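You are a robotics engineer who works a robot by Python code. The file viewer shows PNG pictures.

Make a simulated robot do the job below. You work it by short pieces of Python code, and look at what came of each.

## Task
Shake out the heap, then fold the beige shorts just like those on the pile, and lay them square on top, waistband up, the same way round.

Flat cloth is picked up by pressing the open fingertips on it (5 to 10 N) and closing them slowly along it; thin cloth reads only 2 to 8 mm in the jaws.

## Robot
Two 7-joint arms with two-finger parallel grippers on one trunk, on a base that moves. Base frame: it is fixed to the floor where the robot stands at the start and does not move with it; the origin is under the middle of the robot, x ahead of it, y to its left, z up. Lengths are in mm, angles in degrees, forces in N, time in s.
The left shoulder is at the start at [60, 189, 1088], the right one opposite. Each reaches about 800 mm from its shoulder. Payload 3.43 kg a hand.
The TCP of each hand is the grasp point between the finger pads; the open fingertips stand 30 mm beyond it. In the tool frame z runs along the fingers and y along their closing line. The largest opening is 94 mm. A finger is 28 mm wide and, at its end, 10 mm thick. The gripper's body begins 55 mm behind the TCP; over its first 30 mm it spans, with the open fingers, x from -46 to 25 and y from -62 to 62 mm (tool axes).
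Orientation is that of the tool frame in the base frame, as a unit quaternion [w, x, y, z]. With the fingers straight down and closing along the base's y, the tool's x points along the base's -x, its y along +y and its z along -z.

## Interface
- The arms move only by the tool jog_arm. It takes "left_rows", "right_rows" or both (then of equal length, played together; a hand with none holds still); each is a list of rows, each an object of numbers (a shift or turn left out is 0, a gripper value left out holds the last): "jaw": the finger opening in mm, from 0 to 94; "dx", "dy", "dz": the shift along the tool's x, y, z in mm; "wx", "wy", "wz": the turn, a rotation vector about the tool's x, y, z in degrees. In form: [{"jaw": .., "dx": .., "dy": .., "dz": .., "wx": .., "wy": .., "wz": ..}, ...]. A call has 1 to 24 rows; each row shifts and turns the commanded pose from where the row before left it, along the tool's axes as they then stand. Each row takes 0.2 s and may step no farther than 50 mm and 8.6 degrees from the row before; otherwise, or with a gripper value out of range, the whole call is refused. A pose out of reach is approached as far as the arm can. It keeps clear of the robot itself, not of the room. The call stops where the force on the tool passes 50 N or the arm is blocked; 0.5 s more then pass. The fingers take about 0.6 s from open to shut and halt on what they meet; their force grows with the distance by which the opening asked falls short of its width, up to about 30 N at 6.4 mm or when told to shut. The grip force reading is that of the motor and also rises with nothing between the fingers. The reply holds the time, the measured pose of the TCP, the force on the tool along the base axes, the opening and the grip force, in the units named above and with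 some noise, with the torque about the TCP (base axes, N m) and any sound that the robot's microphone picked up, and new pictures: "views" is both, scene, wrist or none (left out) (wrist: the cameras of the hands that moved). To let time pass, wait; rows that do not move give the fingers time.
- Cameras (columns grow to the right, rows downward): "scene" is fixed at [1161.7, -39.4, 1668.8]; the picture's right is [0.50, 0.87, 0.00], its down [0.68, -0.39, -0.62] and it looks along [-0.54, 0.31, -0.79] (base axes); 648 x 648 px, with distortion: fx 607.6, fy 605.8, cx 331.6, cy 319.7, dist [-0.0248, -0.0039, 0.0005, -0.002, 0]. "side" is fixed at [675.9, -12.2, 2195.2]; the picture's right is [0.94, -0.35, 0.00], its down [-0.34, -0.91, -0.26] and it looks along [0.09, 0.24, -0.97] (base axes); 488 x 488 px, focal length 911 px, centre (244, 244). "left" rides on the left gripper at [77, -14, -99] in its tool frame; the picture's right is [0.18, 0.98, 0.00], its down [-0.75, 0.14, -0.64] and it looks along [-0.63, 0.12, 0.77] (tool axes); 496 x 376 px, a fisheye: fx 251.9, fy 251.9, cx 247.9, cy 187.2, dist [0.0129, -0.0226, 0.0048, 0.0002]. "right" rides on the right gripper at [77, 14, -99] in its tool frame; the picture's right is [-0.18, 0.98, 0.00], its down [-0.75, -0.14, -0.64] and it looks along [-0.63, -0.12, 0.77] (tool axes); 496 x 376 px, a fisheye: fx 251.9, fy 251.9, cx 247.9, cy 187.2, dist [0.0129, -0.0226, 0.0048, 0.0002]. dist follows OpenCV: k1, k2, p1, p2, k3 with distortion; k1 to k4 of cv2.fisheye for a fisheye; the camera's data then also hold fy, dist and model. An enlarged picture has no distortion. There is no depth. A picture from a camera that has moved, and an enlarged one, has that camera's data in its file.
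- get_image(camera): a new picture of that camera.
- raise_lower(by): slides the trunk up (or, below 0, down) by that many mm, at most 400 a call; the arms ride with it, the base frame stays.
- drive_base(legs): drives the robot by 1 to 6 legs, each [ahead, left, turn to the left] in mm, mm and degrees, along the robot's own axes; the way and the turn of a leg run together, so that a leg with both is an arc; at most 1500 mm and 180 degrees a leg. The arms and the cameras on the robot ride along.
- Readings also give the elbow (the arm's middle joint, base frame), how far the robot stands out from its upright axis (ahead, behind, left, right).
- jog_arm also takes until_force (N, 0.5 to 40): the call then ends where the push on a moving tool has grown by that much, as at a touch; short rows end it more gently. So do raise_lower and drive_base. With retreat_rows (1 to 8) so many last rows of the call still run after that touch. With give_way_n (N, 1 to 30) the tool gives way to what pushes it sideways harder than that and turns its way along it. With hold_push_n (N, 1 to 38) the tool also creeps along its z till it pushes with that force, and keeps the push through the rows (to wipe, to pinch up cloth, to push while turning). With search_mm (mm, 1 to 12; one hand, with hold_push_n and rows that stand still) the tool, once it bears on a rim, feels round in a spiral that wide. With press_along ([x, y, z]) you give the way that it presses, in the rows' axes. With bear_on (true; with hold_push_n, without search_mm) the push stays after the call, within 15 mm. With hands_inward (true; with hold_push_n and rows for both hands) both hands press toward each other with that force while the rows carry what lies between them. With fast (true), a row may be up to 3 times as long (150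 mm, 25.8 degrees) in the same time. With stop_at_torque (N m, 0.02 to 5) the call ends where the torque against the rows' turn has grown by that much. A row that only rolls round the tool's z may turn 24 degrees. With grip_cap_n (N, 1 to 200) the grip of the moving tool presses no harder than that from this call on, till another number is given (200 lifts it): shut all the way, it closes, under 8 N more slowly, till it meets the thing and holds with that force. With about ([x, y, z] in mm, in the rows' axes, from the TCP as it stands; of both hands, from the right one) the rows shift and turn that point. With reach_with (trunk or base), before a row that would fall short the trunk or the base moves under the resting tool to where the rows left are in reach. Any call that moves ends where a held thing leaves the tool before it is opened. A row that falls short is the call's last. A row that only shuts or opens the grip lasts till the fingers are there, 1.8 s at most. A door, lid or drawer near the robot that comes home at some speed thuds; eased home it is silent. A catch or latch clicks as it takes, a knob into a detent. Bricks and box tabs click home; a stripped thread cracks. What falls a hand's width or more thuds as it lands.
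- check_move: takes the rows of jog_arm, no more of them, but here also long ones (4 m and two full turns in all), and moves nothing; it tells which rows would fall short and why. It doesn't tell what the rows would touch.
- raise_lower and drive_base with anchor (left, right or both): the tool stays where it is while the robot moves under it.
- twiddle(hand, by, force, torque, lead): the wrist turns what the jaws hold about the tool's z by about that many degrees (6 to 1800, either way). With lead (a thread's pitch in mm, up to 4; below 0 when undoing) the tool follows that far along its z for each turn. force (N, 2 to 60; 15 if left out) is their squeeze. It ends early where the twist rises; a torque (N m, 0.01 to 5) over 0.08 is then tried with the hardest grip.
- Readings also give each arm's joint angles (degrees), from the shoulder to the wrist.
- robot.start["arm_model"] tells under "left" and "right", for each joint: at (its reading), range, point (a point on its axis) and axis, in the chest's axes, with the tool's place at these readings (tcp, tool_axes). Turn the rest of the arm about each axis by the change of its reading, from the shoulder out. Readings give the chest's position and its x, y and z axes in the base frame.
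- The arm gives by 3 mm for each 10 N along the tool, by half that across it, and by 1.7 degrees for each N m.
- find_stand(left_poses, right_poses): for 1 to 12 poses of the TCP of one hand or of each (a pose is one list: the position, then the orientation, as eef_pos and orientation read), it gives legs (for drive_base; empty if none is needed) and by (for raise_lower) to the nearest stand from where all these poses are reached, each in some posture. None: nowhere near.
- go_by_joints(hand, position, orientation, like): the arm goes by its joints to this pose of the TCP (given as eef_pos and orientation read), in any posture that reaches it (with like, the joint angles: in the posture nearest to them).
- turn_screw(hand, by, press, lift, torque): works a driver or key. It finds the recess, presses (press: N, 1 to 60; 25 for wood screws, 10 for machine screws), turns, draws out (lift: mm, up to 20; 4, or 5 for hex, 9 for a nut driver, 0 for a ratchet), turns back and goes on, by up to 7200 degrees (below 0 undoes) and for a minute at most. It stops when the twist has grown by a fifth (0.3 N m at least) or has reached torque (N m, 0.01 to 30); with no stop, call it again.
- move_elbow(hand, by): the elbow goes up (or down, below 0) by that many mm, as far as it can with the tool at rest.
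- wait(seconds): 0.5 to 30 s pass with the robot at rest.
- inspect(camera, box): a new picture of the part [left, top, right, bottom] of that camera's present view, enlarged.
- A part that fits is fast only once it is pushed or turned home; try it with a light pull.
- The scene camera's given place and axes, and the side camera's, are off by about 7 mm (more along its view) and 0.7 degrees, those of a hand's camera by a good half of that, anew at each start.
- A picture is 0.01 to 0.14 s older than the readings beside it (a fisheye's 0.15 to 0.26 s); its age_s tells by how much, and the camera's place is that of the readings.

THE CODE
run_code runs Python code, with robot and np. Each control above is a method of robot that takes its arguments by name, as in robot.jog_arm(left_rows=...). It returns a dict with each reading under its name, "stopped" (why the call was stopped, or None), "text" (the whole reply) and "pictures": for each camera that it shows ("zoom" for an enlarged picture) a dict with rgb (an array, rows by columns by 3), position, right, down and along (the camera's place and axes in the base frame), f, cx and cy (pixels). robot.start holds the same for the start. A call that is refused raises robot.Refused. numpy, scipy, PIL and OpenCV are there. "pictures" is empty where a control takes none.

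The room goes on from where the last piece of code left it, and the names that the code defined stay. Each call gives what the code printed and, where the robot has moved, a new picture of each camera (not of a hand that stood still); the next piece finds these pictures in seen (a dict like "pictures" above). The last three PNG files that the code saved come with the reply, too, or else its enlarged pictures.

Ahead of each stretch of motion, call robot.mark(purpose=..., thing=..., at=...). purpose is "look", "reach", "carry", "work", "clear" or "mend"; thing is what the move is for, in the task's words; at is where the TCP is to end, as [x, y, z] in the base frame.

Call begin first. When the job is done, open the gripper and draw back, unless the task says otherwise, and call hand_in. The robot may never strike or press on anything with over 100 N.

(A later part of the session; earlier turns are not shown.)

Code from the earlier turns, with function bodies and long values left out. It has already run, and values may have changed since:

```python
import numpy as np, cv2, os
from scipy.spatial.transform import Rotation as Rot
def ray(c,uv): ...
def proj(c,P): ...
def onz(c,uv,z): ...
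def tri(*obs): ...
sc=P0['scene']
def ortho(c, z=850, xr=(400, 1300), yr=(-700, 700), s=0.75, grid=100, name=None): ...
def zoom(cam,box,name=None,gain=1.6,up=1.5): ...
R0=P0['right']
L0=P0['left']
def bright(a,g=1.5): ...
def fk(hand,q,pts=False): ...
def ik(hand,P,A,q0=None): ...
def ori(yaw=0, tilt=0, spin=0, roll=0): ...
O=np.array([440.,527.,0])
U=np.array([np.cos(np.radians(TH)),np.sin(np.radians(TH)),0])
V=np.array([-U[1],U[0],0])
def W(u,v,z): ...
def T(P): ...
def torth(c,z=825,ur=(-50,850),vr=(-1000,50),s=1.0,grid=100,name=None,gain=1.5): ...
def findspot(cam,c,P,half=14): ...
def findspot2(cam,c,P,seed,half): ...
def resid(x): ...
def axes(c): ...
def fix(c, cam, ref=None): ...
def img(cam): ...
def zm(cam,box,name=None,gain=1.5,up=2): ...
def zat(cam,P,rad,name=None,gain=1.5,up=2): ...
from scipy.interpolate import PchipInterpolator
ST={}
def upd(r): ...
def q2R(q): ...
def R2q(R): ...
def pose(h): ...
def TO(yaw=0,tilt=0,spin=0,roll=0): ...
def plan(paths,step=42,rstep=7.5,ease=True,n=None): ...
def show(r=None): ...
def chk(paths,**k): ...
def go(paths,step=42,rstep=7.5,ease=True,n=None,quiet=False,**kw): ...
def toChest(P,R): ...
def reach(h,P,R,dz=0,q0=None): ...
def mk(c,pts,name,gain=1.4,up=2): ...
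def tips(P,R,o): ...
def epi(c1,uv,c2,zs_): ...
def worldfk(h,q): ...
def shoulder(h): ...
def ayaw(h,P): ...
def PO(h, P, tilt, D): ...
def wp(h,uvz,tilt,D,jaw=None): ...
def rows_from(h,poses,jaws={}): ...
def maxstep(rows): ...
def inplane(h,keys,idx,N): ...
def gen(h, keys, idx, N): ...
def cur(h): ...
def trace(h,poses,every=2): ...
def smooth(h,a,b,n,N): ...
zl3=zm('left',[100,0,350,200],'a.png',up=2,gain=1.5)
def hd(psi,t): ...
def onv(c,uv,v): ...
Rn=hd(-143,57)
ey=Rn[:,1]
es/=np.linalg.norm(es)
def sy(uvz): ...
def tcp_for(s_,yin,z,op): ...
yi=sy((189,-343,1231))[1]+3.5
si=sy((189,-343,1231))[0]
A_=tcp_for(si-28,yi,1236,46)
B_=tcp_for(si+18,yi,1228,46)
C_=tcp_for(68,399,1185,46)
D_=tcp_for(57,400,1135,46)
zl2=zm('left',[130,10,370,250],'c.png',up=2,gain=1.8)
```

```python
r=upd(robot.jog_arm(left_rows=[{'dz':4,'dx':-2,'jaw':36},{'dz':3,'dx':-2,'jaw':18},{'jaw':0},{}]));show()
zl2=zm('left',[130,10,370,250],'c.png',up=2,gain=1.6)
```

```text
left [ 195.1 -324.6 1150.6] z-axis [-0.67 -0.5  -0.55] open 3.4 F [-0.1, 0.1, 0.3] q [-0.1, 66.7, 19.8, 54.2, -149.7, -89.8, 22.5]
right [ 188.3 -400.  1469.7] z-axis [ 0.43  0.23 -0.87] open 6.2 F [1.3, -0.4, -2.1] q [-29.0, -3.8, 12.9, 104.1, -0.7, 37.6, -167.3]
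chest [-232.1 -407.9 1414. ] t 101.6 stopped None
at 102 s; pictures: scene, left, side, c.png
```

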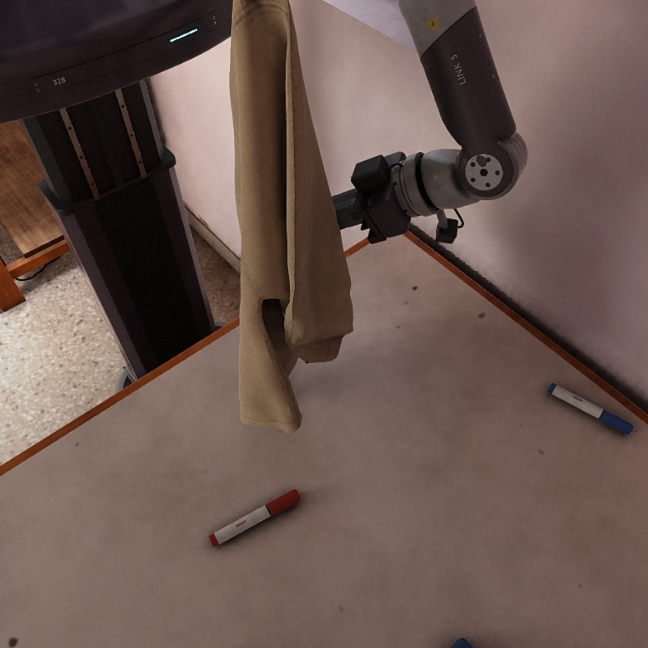

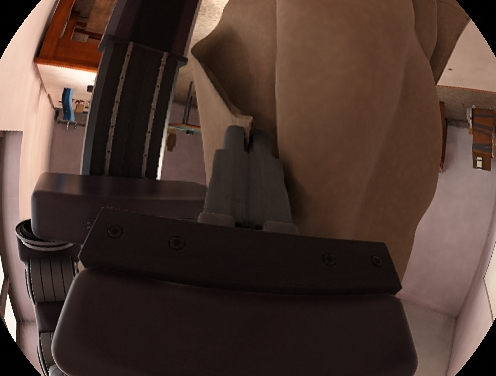

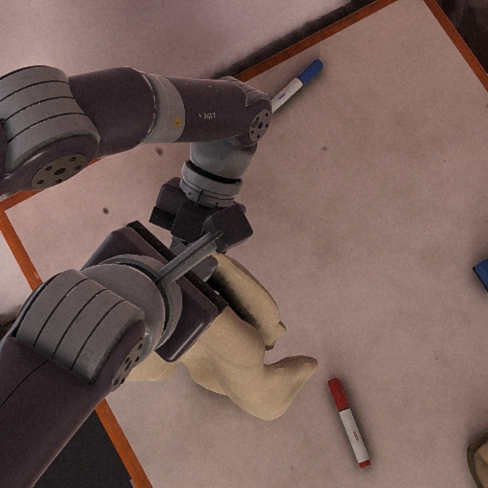

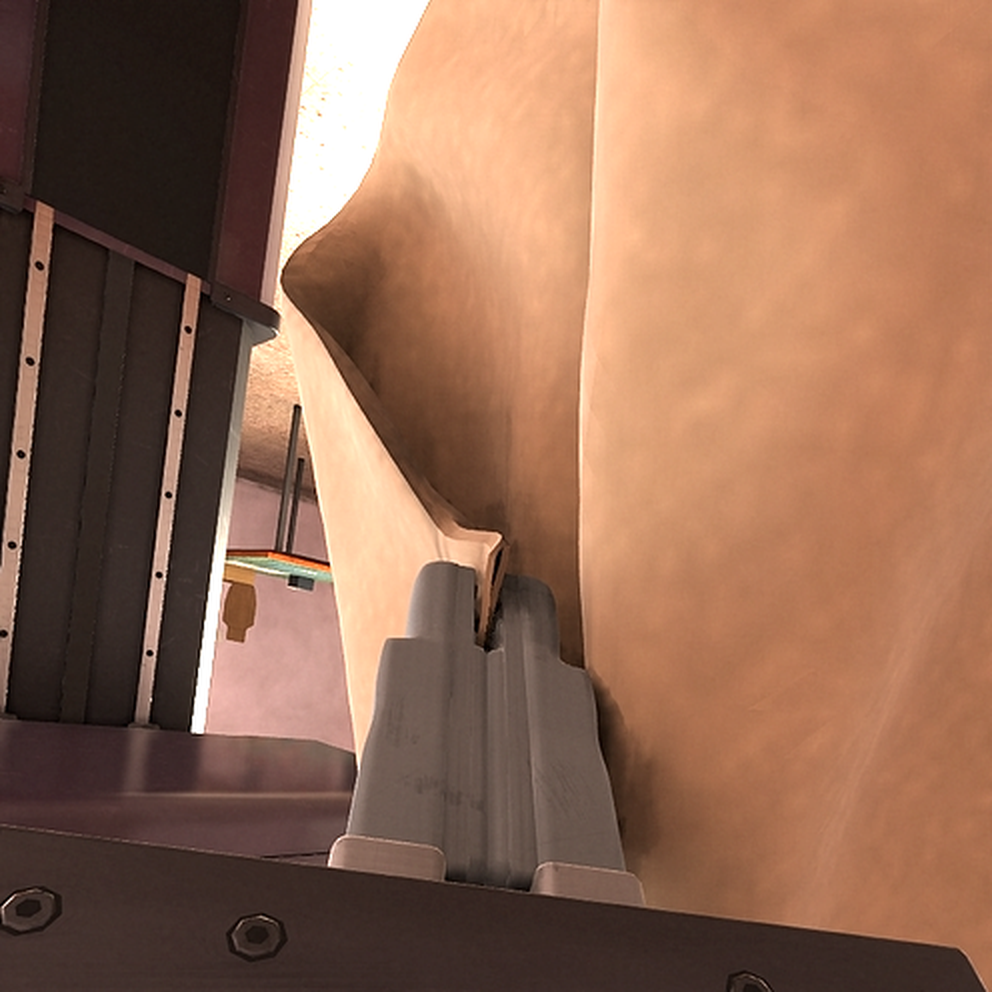

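```python
def gen2(h,keys,idx,N):
    # u,v,z, yaw off the arm's plane, tilt, roll, D(heading of tool -x)
    f=PchipInterpolator(idx,np.array(keys,float));out=[]
    for i in range(1,N+1):
        k=f(min(i,idx[-1]));P=W(*k[:3]);y=ayaw(h,P)+k[3];out.append((P,TO(y,k[4],k[6]-y,k[5])))
    return out
pl0=T(pose('left')[0]);y0=ayaw('left',pose('left')[0])
N=24
pL=gen2('left',[(*pl0,-53-y0,0,-57,-143),(200,-250,1175,-18,20,-50,-112),(215,-190,1235,-3,46,-25,-92),(230,-150,1305,0,57,0,-90),(255,-130,1400,0,28,0,-90)],[0,6,12,17,24],N)
c_=cur('right');D0=c_[5]+ayaw('right',pose('right')[0])
pR=gen2('right',[(*c_[:3],0,29,0,D0),(195,-415,1455,0,29,0,160),(215,-435,1435,0,30,0,122),(235,-448,1415,0,30,0,98),(255,-452,1400,0,28,0,90)],[0,6,12,17,24],N)
rl=rows_from('left',pL);rr=rows_from('right',pR);print(maxstep(rl),maxstep(rr))
print([round(np.linalg.norm(a[0]+a[1][:,2]*16-b[0]-b[1][:,2]*15)) for a,b in zip(pL,pR)])
print(robot.check_move(left_rows=rl,right_rows=rr)['text']);trace('left',pL,2);trace('right',pR,12)
```

```text
(np.float64(17.2), np.float64(9.3)) (np.float64(6.8), np.float64(6.5))
[321, 320, 318, 317, 315, 314, 313, 311, 309, 308, 307, 307, 308, 310, 313, 315, 316, 316, 317, 318, 319, 320, 321, 321]
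every row is in reach
left 0 [ 195. -311. 1152.] [   3.   63.   22.   58. -147.  -86.   20.] 0.0 wrist [ 318. -191. 1265.]
left 2 [ 197. -285. 1159.] [  10.   55.   27.   66. -140.  -78.   13.] 0.0 wrist [ 282. -140. 1276.]
left 4 [ 199. -261. 1169.] [  16.   47.   33.   74. -132.  -70.    5.] 0.0 wrist [ 241. -102. 1291.]
left 6 [ 202. -239. 1182.] [  21.   37.   39.   81. -122.  -62.   -7.] 0.0 wrist [ 195.  -78. 1308.]
left 8 [ 206. -218. 1201.] [  25.   24.   48.   90. -105.  -52.  -23.] 0.0 wrist [ 140.  -76. 1332.]
left 10 [ 212. -199. 1223.] [ 25.   8.  58.  96. -82. -46. -42.] 0.0 wrist [  94.  -95. 1354.]
left 12 [ 218. -181. 1248.] [ 22.  -7.  68. 100. -59. -40. -58.] 0.0 wrist [  68. -122. 1374.]
left 14 [ 224. -163. 1276.] [ 14. -18.  72. 103. -22. -33. -83.] 0.0 wrist [  56. -161. 1394.]
left 16 [ 230. -150. 1305.] [  10.  -18.   65.  108.   -0.  -32. -100.] 0.0 wrist [  61. -179. 1417.]
left 18 [ 237. -142. 1332.] [  11.  -18.   58.  109.   -0.  -23. -101.] 0.0 wrist [  73. -173. 1452.]
left 20 [ 244. -135. 1360.] [  12.  -17.   50.  106.   -0.   -6. -101.] 0.0 wrist [  97. -165. 1499.]
left 22 [ 251. -131. 1387.] [  12.  -11.   41.   97.    0.   17. -102.] 0.0 wrist [ 135. -155. 1554.]
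left 23 [ 255. -130. 1400.] [  12.   -6.   36.   92.    0.   31. -102.] 0.0 wrist [ 161. -150. 1581.]
right 0 [ 189. -402. 1468.] [ -29.   -4.   13.  104.   -0.   37. -162.] 0.0 wrist [ 101. -449. 1647.]
right 12 [ 219. -438. 1431.] [-22.  -1.  16. 106.  -0.  29. -94.] 0.0 wrist [ 124. -477. 1609.]
right 23 [ 255. -452. 1400.] [-19.   7.  16. 101.  -0.  28. -71.] 0.0 wrist [ 164. -483. 1581.]
at 106 s; pictures: scene, side
```

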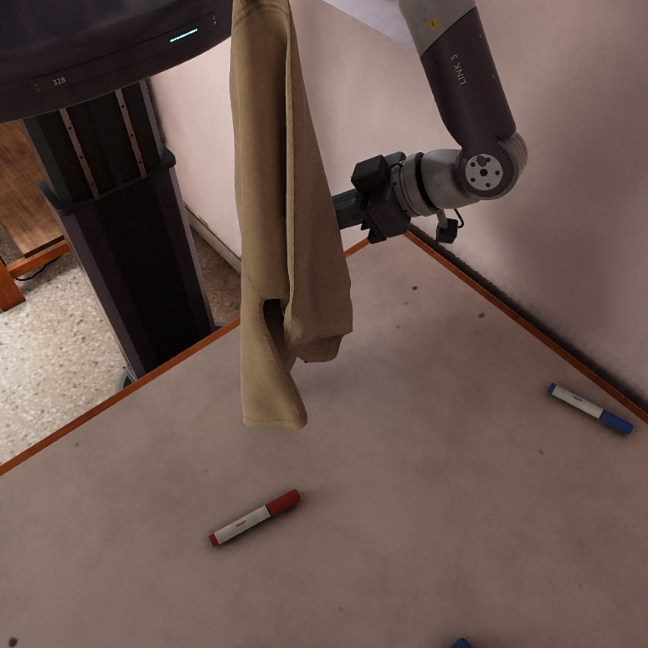

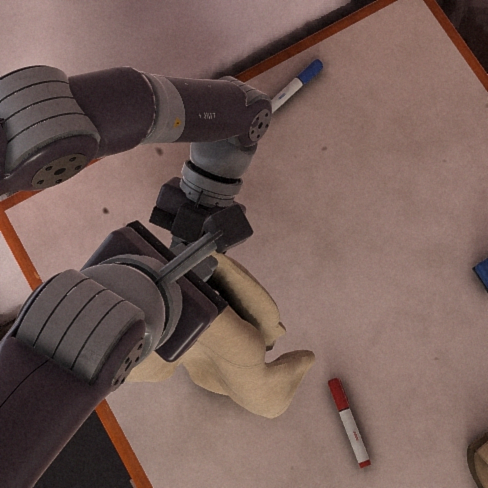

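```python
pL=gen2('left',[(*pl0,-53-y0,0,-57,-143),(205,-250,1175,-19,19,-49,-113),(228,-190,1238,-3,43,-24,-93),(245,-150,1308,0,52,0,-90),(262,-128,1400,0,29,0,-90)],[0,6.5,12.7,18,24],N)
pR=gen2('right',[(*c_[:3],0,29,0,D0),(198,-415,1455,0,29,0,160),(222,-435,1435,0,30,0,122),(245,-448,1415,0,30,0,98),(262,-452,1400,0,29,0,90)],[0,6.5,12.7,18,24],N)
rl=rows_from('left',pL);rr=rows_from('right',pR);print(maxstep(rl),maxstep(rr))
t_=robot.check_move(left_rows=rl,right_rows=rr)['text'];print(t_)
if 'every row' in t_ and maxstep(rl)[1]<=8.55:
    robot.mark(purpose='work',thing='beige shorts: spread by the waistband',at=pL[-1][0].tolist())
    r=upd(robot.jog_arm(left_rows=rl,right_rows=rr));show()
```

```text
(np.float64(16.6), np.float64(8.9)) (np.float64(6.8), np.float64(6.4))
every row is in reach
at 110 s; pictures: scene, side
```

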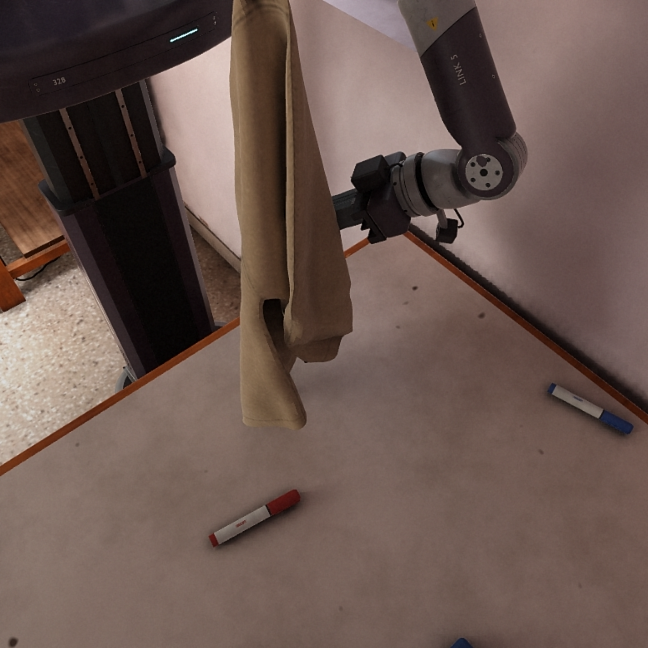

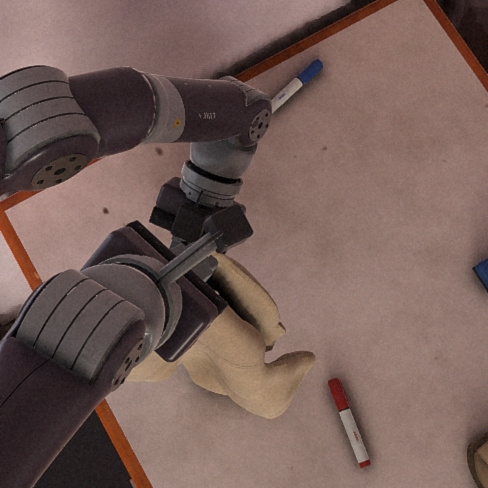

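```python
def path2(spec,idx,step=44,rstep=8.0,ease=True,N=None):
    # spec {hand: keys(u,v,z,dyaw,tilt,roll,D)}; evenly respaced rows
    F={h:PchipInterpolator(idx,np.array(k,float)) for h,k in spec.items()}
    def at(h,t):
        k=F[h](t);P=W(*k[:3]);y=ayaw(h,P)+k[3];return P,TO(y,k[4],k[6]-y,k[5])
    tt=np.linspace(idx[0],idx[-1],200);c=np.zeros(199)
    for h in spec:
        ps=[at(h,t) for t in tt];P=np.array([p[0] for p in ps]);rr=Rot.from_matrix(np.array([p[1] for p in ps]))
        c=np.maximum(c,np.maximum(np.linalg.norm(np.diff(P,axis=0),axis=1)/step,np.degrees((rr[:-1].inv()*rr[1:]).magnitude())/rstep))
    c=np.r_[0,np.cumsum(c+1e-9)];N=N or int(np.ceil(c[-1]+(1 if ease else 0)))
    w=np.ones(N)
    if ease and N>2: w[0]=w[-1]=.5
    ts=np.interp(np.cumsum(w)/w.sum()*c[-1],c,tt)
    poses={h:[at(h,t) for t in ts] for h in spec}
    return {h+'_rows':rows_from(h,poses[h]) for h in spec},poses
kw,ps=path2({'left':[(*pl0,-53-y0,0,-57,-143),(205,-250,1175,-19,19,-49,-113),(228,-190,1238,-3,43,-24,-93),(245,-150,1308,0,52,0,-90),(262,-128,1400,0,29,0,-90)],
 'right':[(*c_[:3],0,29,0,D0),(198,-415,1455,0,29,0,160),(222,-435,1435,0,30,0,122),(245,-448,1415,0,30,0,98),(262,-452,1400,0,29,0,90)]},[0,6.5,12.7,18,24],N=24)
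print([maxstep(v) for v in kw.values()]);t_=robot.check_move(**kw)['text'];print(t_)
if 'every row' in t_:
    robot.mark(purpose='work',thing='beige shorts: spread by the waistband',at=ps['left'][-1][0].tolist())
    r=upd(robot.jog_arm(**kw));show()
```

```text
[(np.float64(34.0), np.float64(6.3)), (np.float64(10.6), np.float64(6.3))]
every row is in reach
left [ 261.5 -127.7 1399.3] z-axis [ 0.48  0.1  -0.87] open 3.4 F [0.0, -0.4, -1.0] q [12.0, -4.3, 34.3, 92.9, 0.1, 28.0, -101.8]
right [ 262.2 -452.5 1399.2] z-axis [ 0.46  0.15 -0.87] open 6.2 F [0.9, -0.2, -0.8] q [-18.4, 4.5, 22.5, 97.1, 0.5, 26.8, -72.1]
chest [-232.5 -407.6 1418.3] t 119.0 stopped None
at 119 s; pictures: scene, right, left, side
```

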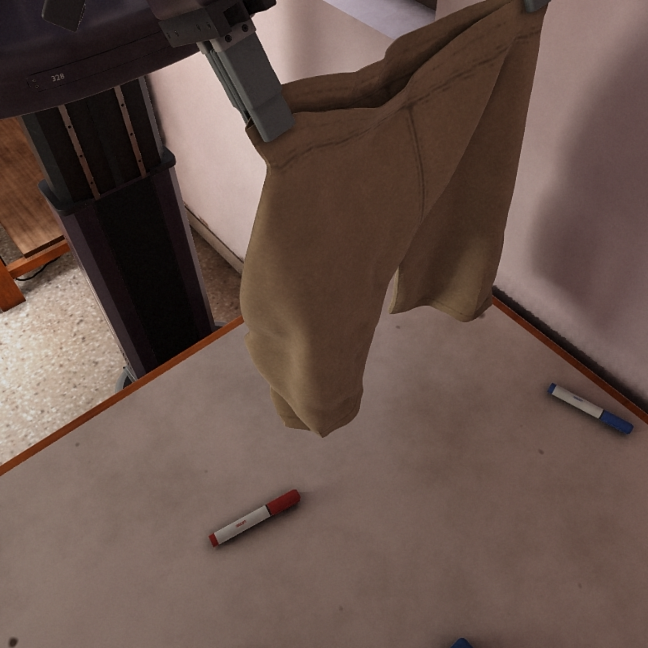

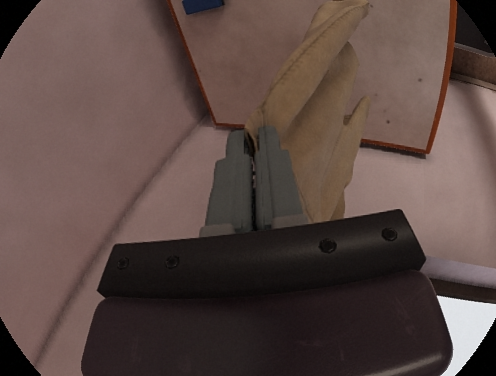

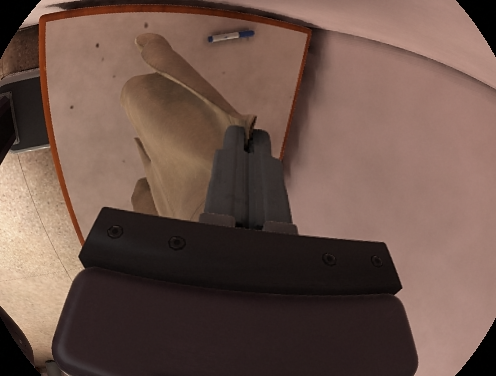

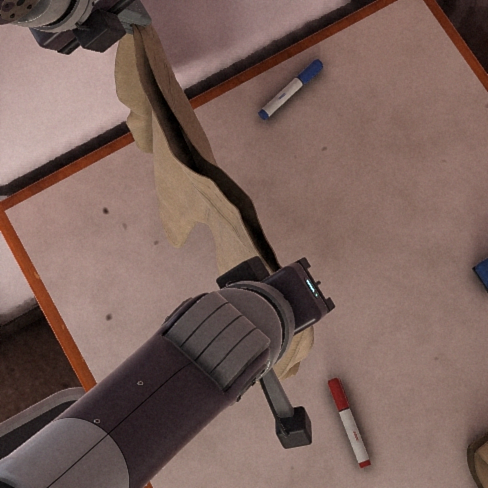

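```python
pl,Rl=pose('left');pr,Rr=pose('right')
robot.mark(purpose='work',thing='beige shorts: draw the waistband taut',at=(pl+V*4).tolist())
go({'left':[(pl+V*4,None)],'right':[(pr-V*8,None)]},n=2)
zs2=zm('scene',[200,0,600,450],'a.png',up=1.5,gain=1.9)
zd2=zm('side',[60,0,400,400],'b.png',up=2,gain=1.4)
```

```text
left [ 261.5 -123.6 1400.9] z-axis [ 0.48  0.1  -0.87] open 3.4 F [0.1, -0.4, -1.0] q [12.7, -4.2, 34.1, 92.6, 0.6, 28.2, -102.8]
right [ 261.8 -459.3 1399.5] z-axis [ 0.46  0.15 -0.87] open 6.2 F [0.5, 0.6, -0.6] q [-17.3, 4.1, 22.6, 97.5, 1.6, 26.7, -74.0]
chest [-232.8 -407.7 1418.3] t 120.8 stopped None
at 122 s; pictures: scene, right, left, side, a.png, b.png
```

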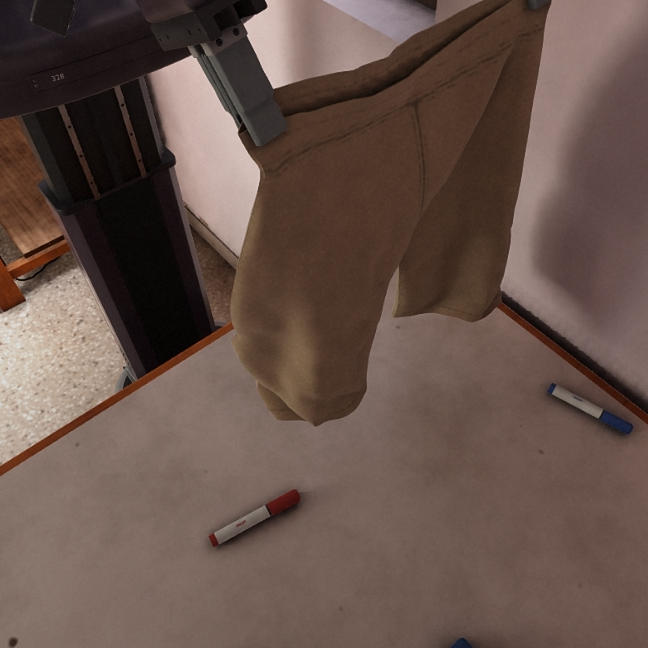

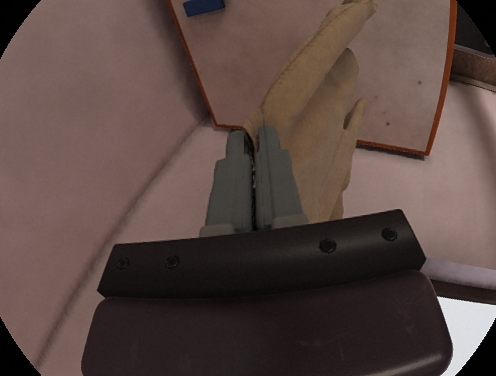

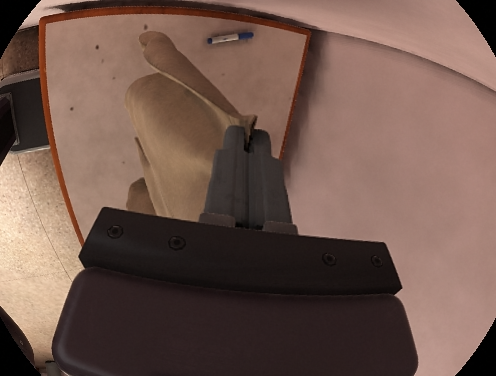

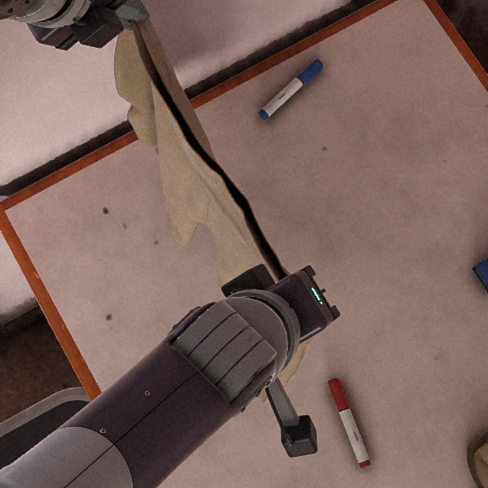

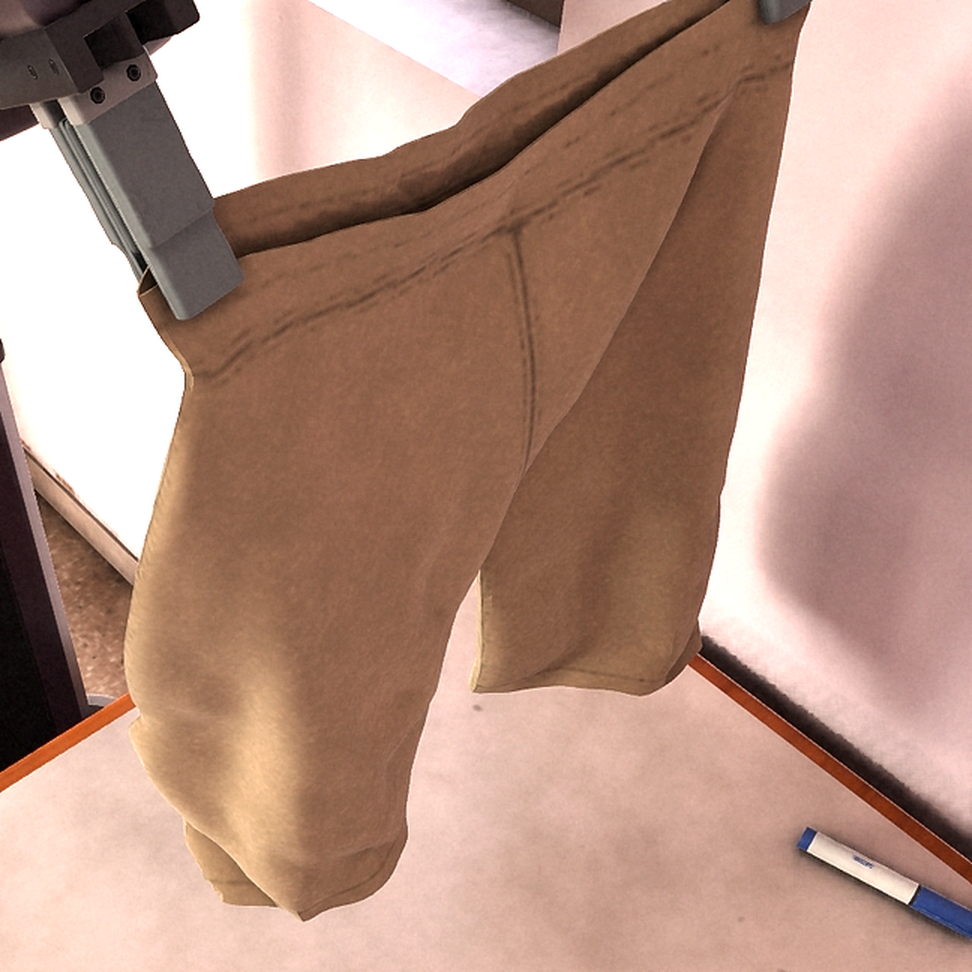

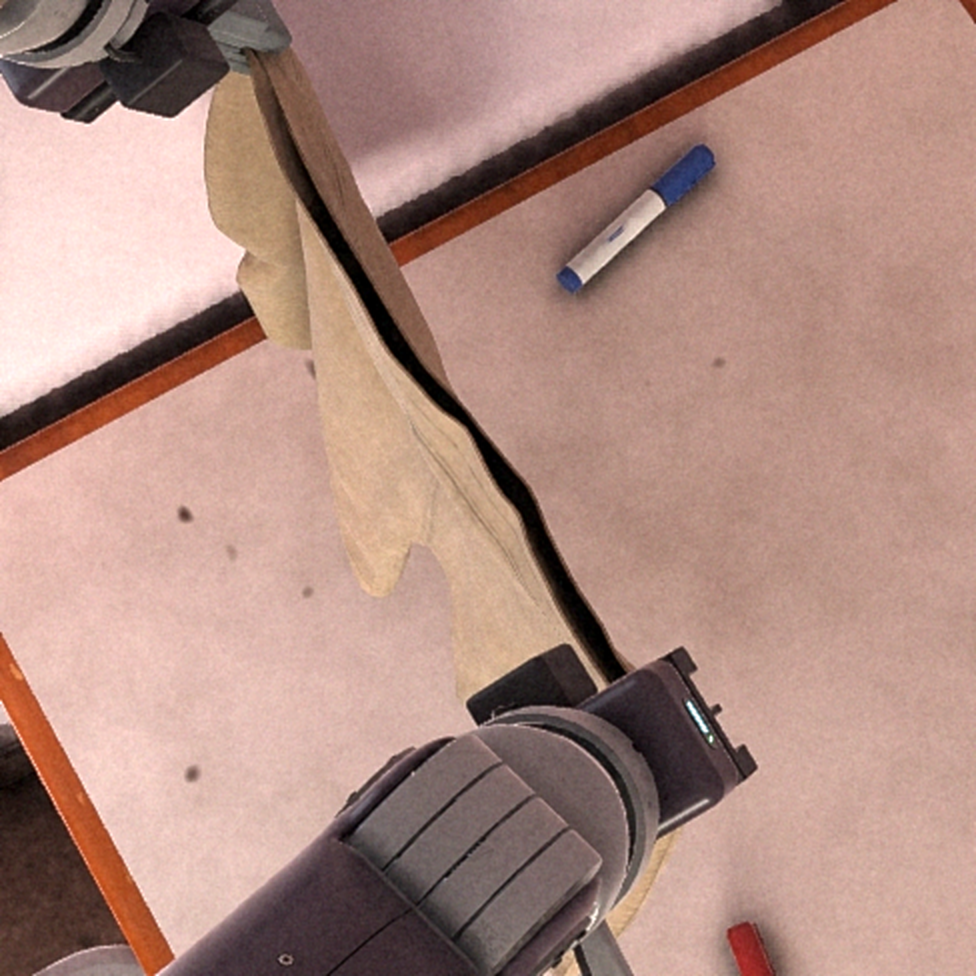

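```python
def trows(h,deltas):
    R=pose(h)[1];out=[]
    for d in deltas:
        x=R.T@(d[0]*U+d[1]*V+np.array([0,0,d[2]]));out.append(dict(dx=float(x[0]),dy=float(x[1]),dz=float(x[2])))
    return out
Z=(0,0,0)
ds=[(35,0,95),Z,(-50,0,-125),Z,(50,0,125),Z,(-50,0,-125),Z,(15,0,30),Z]
kw=dict(left_rows=trows('left',ds),right_rows=trows('right',ds))
t_=robot.check_move(**kw)['text'];print(t_)
if 'every row' in t_:
    robot.mark(purpose='work',thing='beige shorts: shake out',at=pose('left')[0].tolist())
    r=upd(robot.jog_arm(fast=True,**kw));show()
```

```text
every row is in reach
left [ 262.2 -124.4 1399.7] z-axis [ 0.48  0.1  -0.87] open 3.4 F [0.2, -0.4, -0.9] q [12.5, -3.3, 32.9, 93.5, 0.5, 27.8, -102.6]
right [ 262.3 -460.2 1399.2] z-axis [ 0.46  0.15 -0.87] open 6.2 F [0.9, 0.2, -0.7] q [-17.2, 4.2, 22.8, 97.4, 1.8, 26.6, -74.3]
chest [-233.3 -407.8 1418.1] t 129.3 stopped None
at 129 s; pictures: scene, side
```

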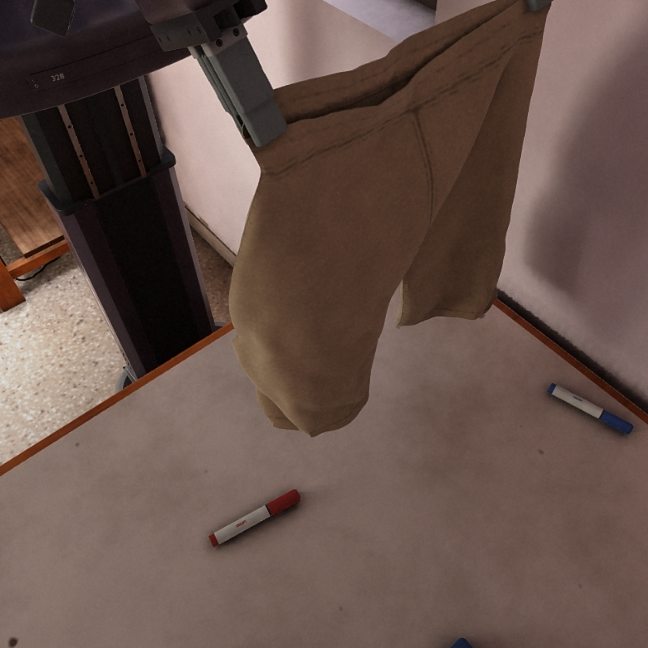

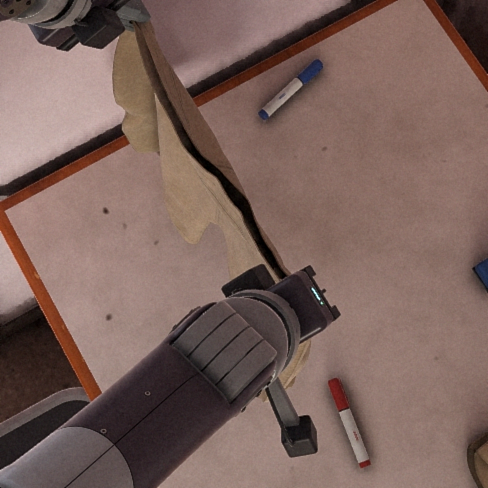

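```python
zs2=zm('scene',[200,150,540,470],'a.png',up=1.5,gain=1.9)
zr2=zm('right',[230,0,420,220],'b.png',up=2,gain=1.5)
zl2=zm('left',[90,10,290,220],'c.png',up=2,gain=1.5)
```

```text
at 135 s; pictures: a.png, b.png, c.png
```

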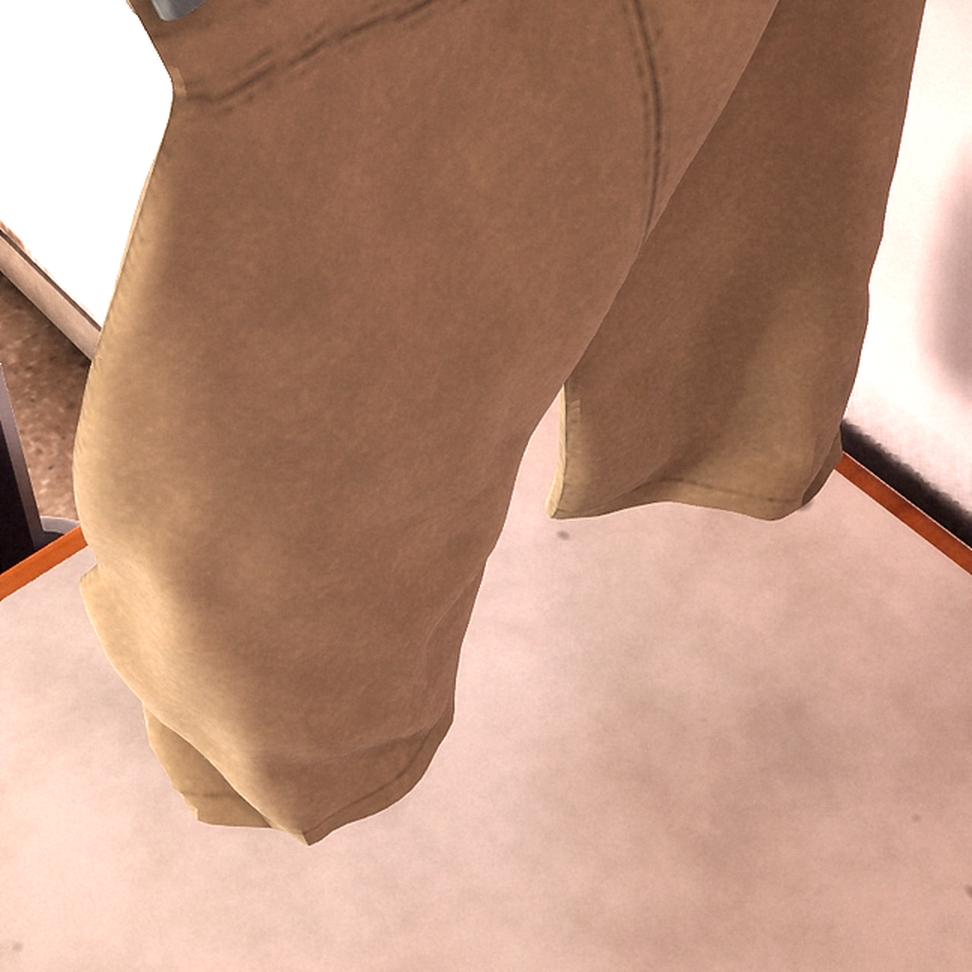

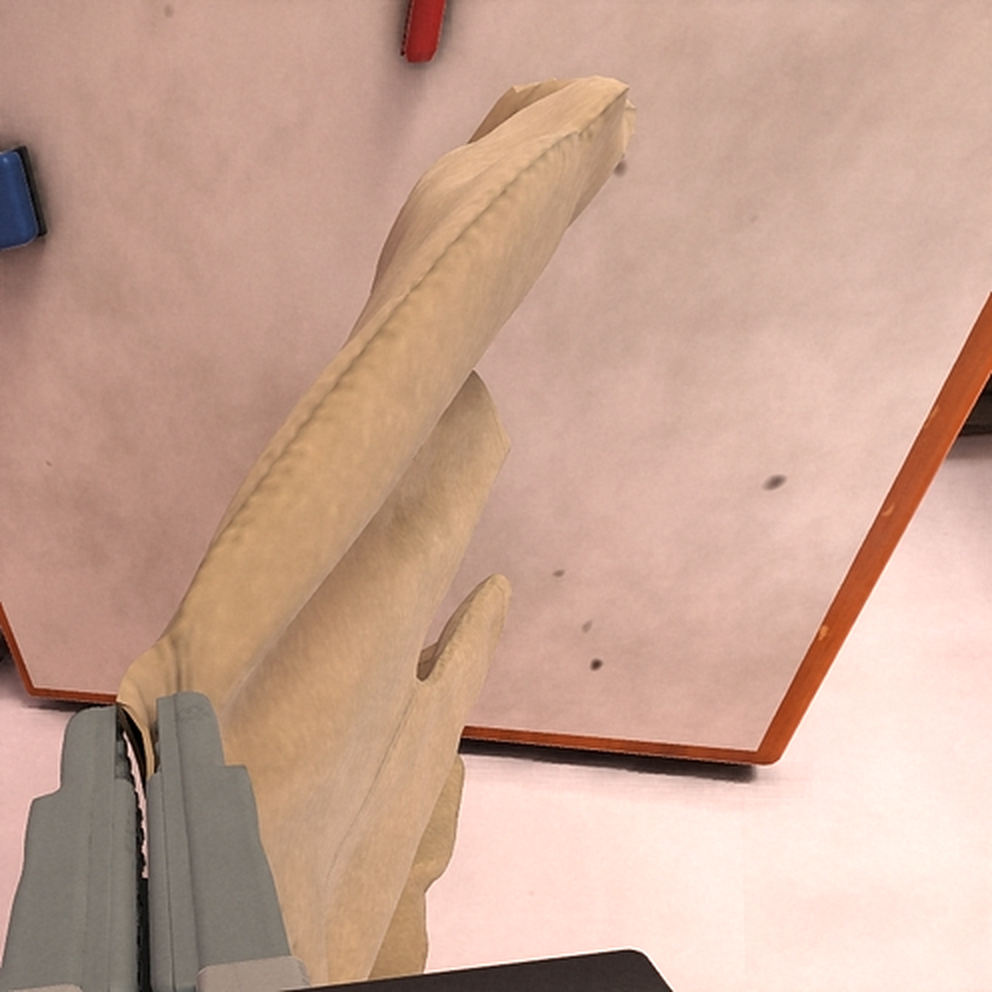

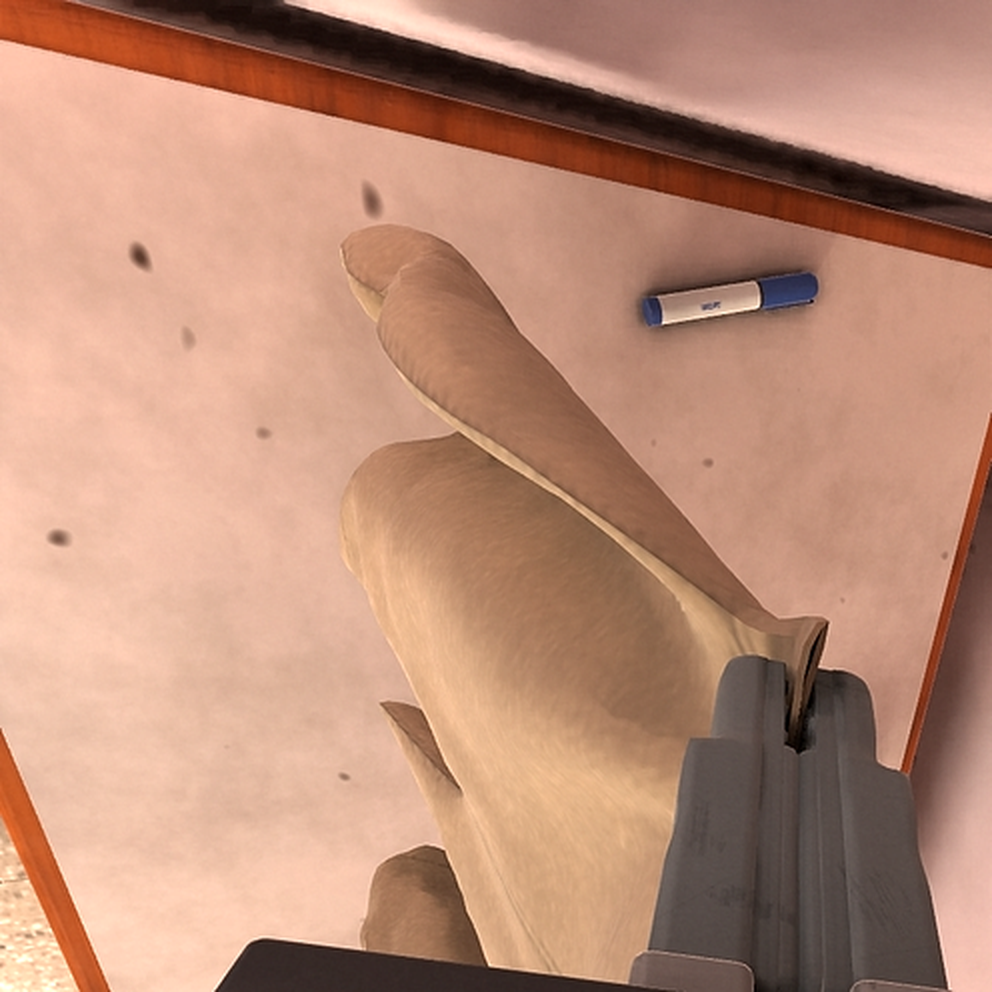

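```python
scF=fix(sc,'scene');L0F=fix(L0,'left');R0F=fix(R0,'right')
for uv in [(160,228),(178,217),(8,312),(25,298)]: print('leg behind',T(onz(scF,uv,0)).round())
for uv in [(188,222),(270,293)]: print('wall foot',T(onz(scF,uv,0)).round())
for n,a,b in [('shelf L',(273,82),(377,63)),('shelf R',(87,91),(181,122)),('leg L foot',(271,69),(359,47)),('leg R foot',(104,76),(187,104))]:
    P,e=tri((L0F,a),(R0F,b));print(n,T(P).round(),e)
```

```text
leg behind [-1117.   -90.     0.]
leg behind [-1125.    -4.    -0.]
leg behind [-1092.  -709.     0.]
leg behind [-1115.  -638.     0.]
wall foot [-1076.    11.     0.]
wall foot [-577.   43.    0.]
shelf L [  50. -108.  209.] [2. 2.]
shelf R [  48. -912.  206.] [0.7 0.7]
leg L foot [  32. -101.   24.] [8.1 8.1]
leg R foot [  38. -925.   14.] [0.7 0.7]
at 135 s; pictures: none, as the robot has not moved
```

```python
def both(du=0,dv=0,dz=0,tilt=None):
    out={}
    for h,D in(('left',-90),('right',90)):
        P=pose(h)[0]+du*U+dv*V+np.array([0,0,dz]);out[h]=(P,PO(h,P,tilt,D) if tilt is not None else None)
    return out
b=both(-60,-91,-15,26)
robot.mark(purpose='carry',thing='beige shorts: to the table edge, to lay them flat',at=W(-55,-118,1385).tolist())
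go({h:[b[h]] for h in b},step=22,quiet=True)
r=upd(robot.drive_base(legs=[[-255,97,0]]));show();print(ST['robot x, y, heading'])
```

```text
left [ -59.2 -120.6 1385.4] z-axis [ 0.45  0.01 -0.9 ] open 3.4 F [0.2, -0.1, -0.9] q [0.8, -7.1, 22.8, 115.4, -0.2, 22.5, -90.5]
right [ -59.2 -456.8 1385.1] z-axis [ 0.43  0.05 -0.9 ] open 6.2 F [1.0, 0.2, -1.2] q [-7.2, -8.0, 26.1, 112.1, -0.7, 24.0, -82.3]
chest [-494.5 -312.9 1420.1] t 140.8 stopped None
[3.8, 138.5, 9.0]
at 141 s; pictures: scene, right, left, side
```

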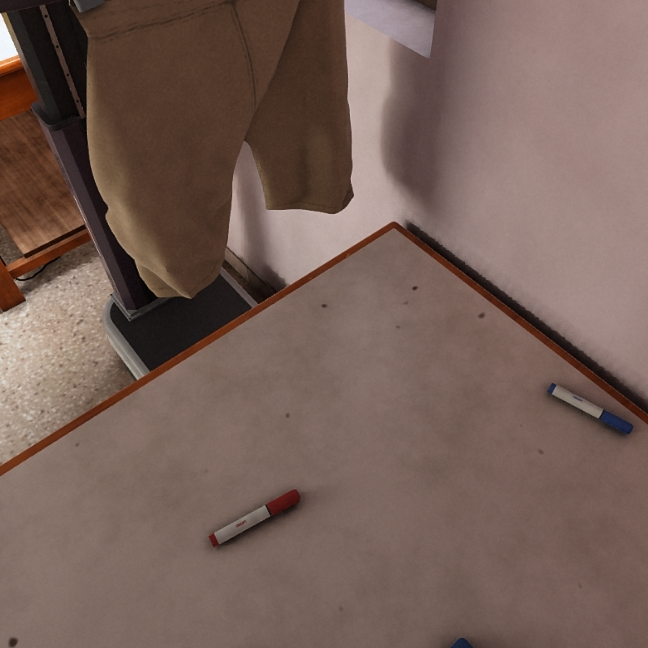

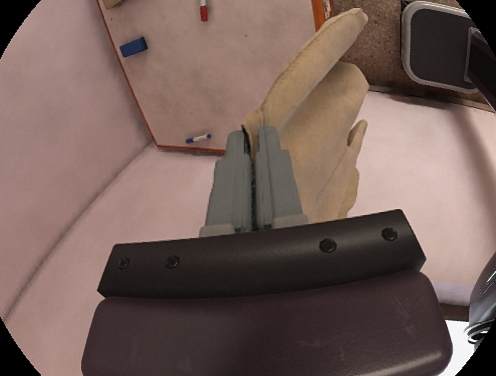

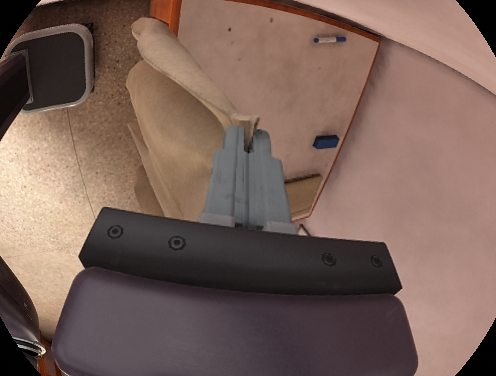

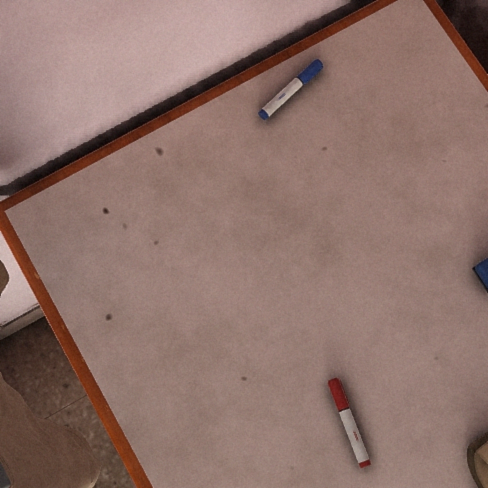

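```python
robot.mark(purpose='work',thing='beige shorts: draw them flat over the table edge',at=W(250,-118,950).tolist())
r=upd(robot.raise_lower(by=-280));print(r['stopped'])
b=both(25,2,-155,12)
pl={h:[b[h]] for h in b};r=chk(pl)
if 'every row' in r['text']:
    go(pl,step=35,quiet=True)
    r=upd(robot.drive_base(legs=[[282,2,0.3]]));show();print(ST['robot x, y, heading'])
```

```text
None
5 rows: every row is in reach
left [ 243.9 -116.2  952.4] z-axis [ 0.21  0.   -0.98] open 3.4 F [-0.6, -0.2, -0.8] q [1.1, 18.0, 30.7, 101.6, 0.0, 17.3, -90.9]
right [ 245.6 -452.3  952.4] z-axis [ 0.21  0.03 -0.98] open 6.2 F [-0.3, 0.4, -0.3] q [-7.0, 19.6, 28.9, 101.4, 0.3, 18.0, -83.5]
chest [-214.9 -312.5 1140.9] t 150.2 stopped None
[280.1, 182.7, 9.4]
at 150 s; pictures: scene, right, left, side
```

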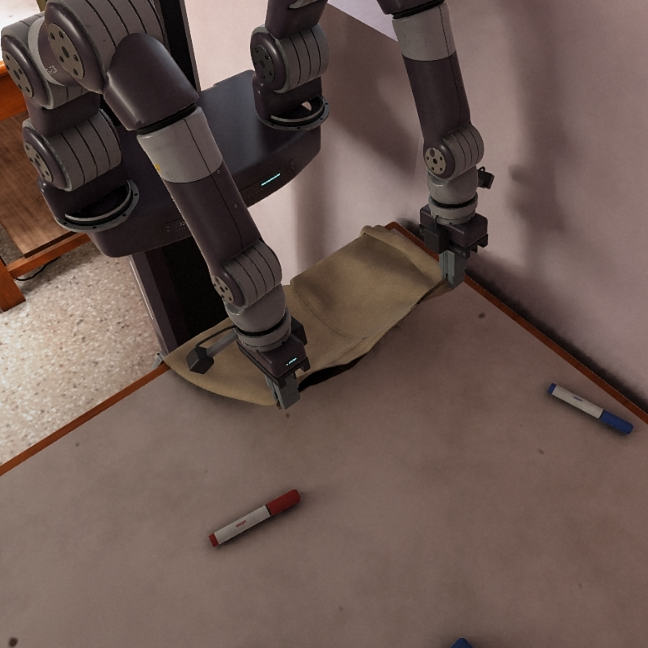

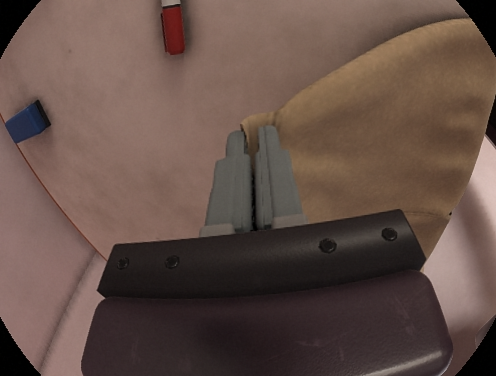

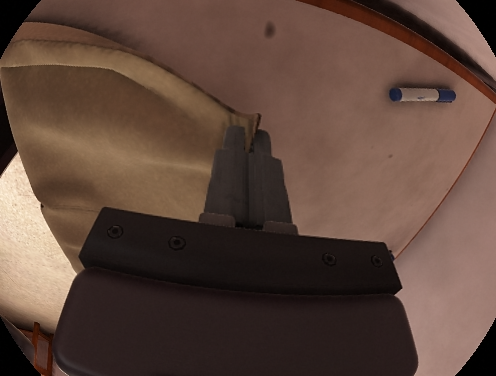

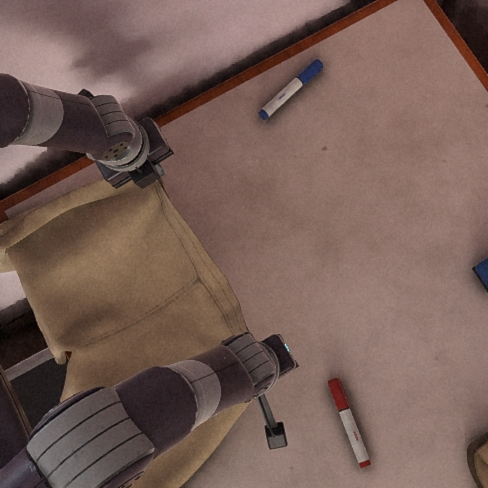

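```python
zs2=zm('scene',[290,190,450,350],'a.png',up=1.5,gain=1.7)
zd2=zm('side',[0,150,200,350],'b.png',up=2,gain=1.5)
zl2=zm('left',[0,0,250,200],'c.png',up=2,gain=1.5)
```

```text
at 156 s; pictures: a.png, b.png, c.png
```

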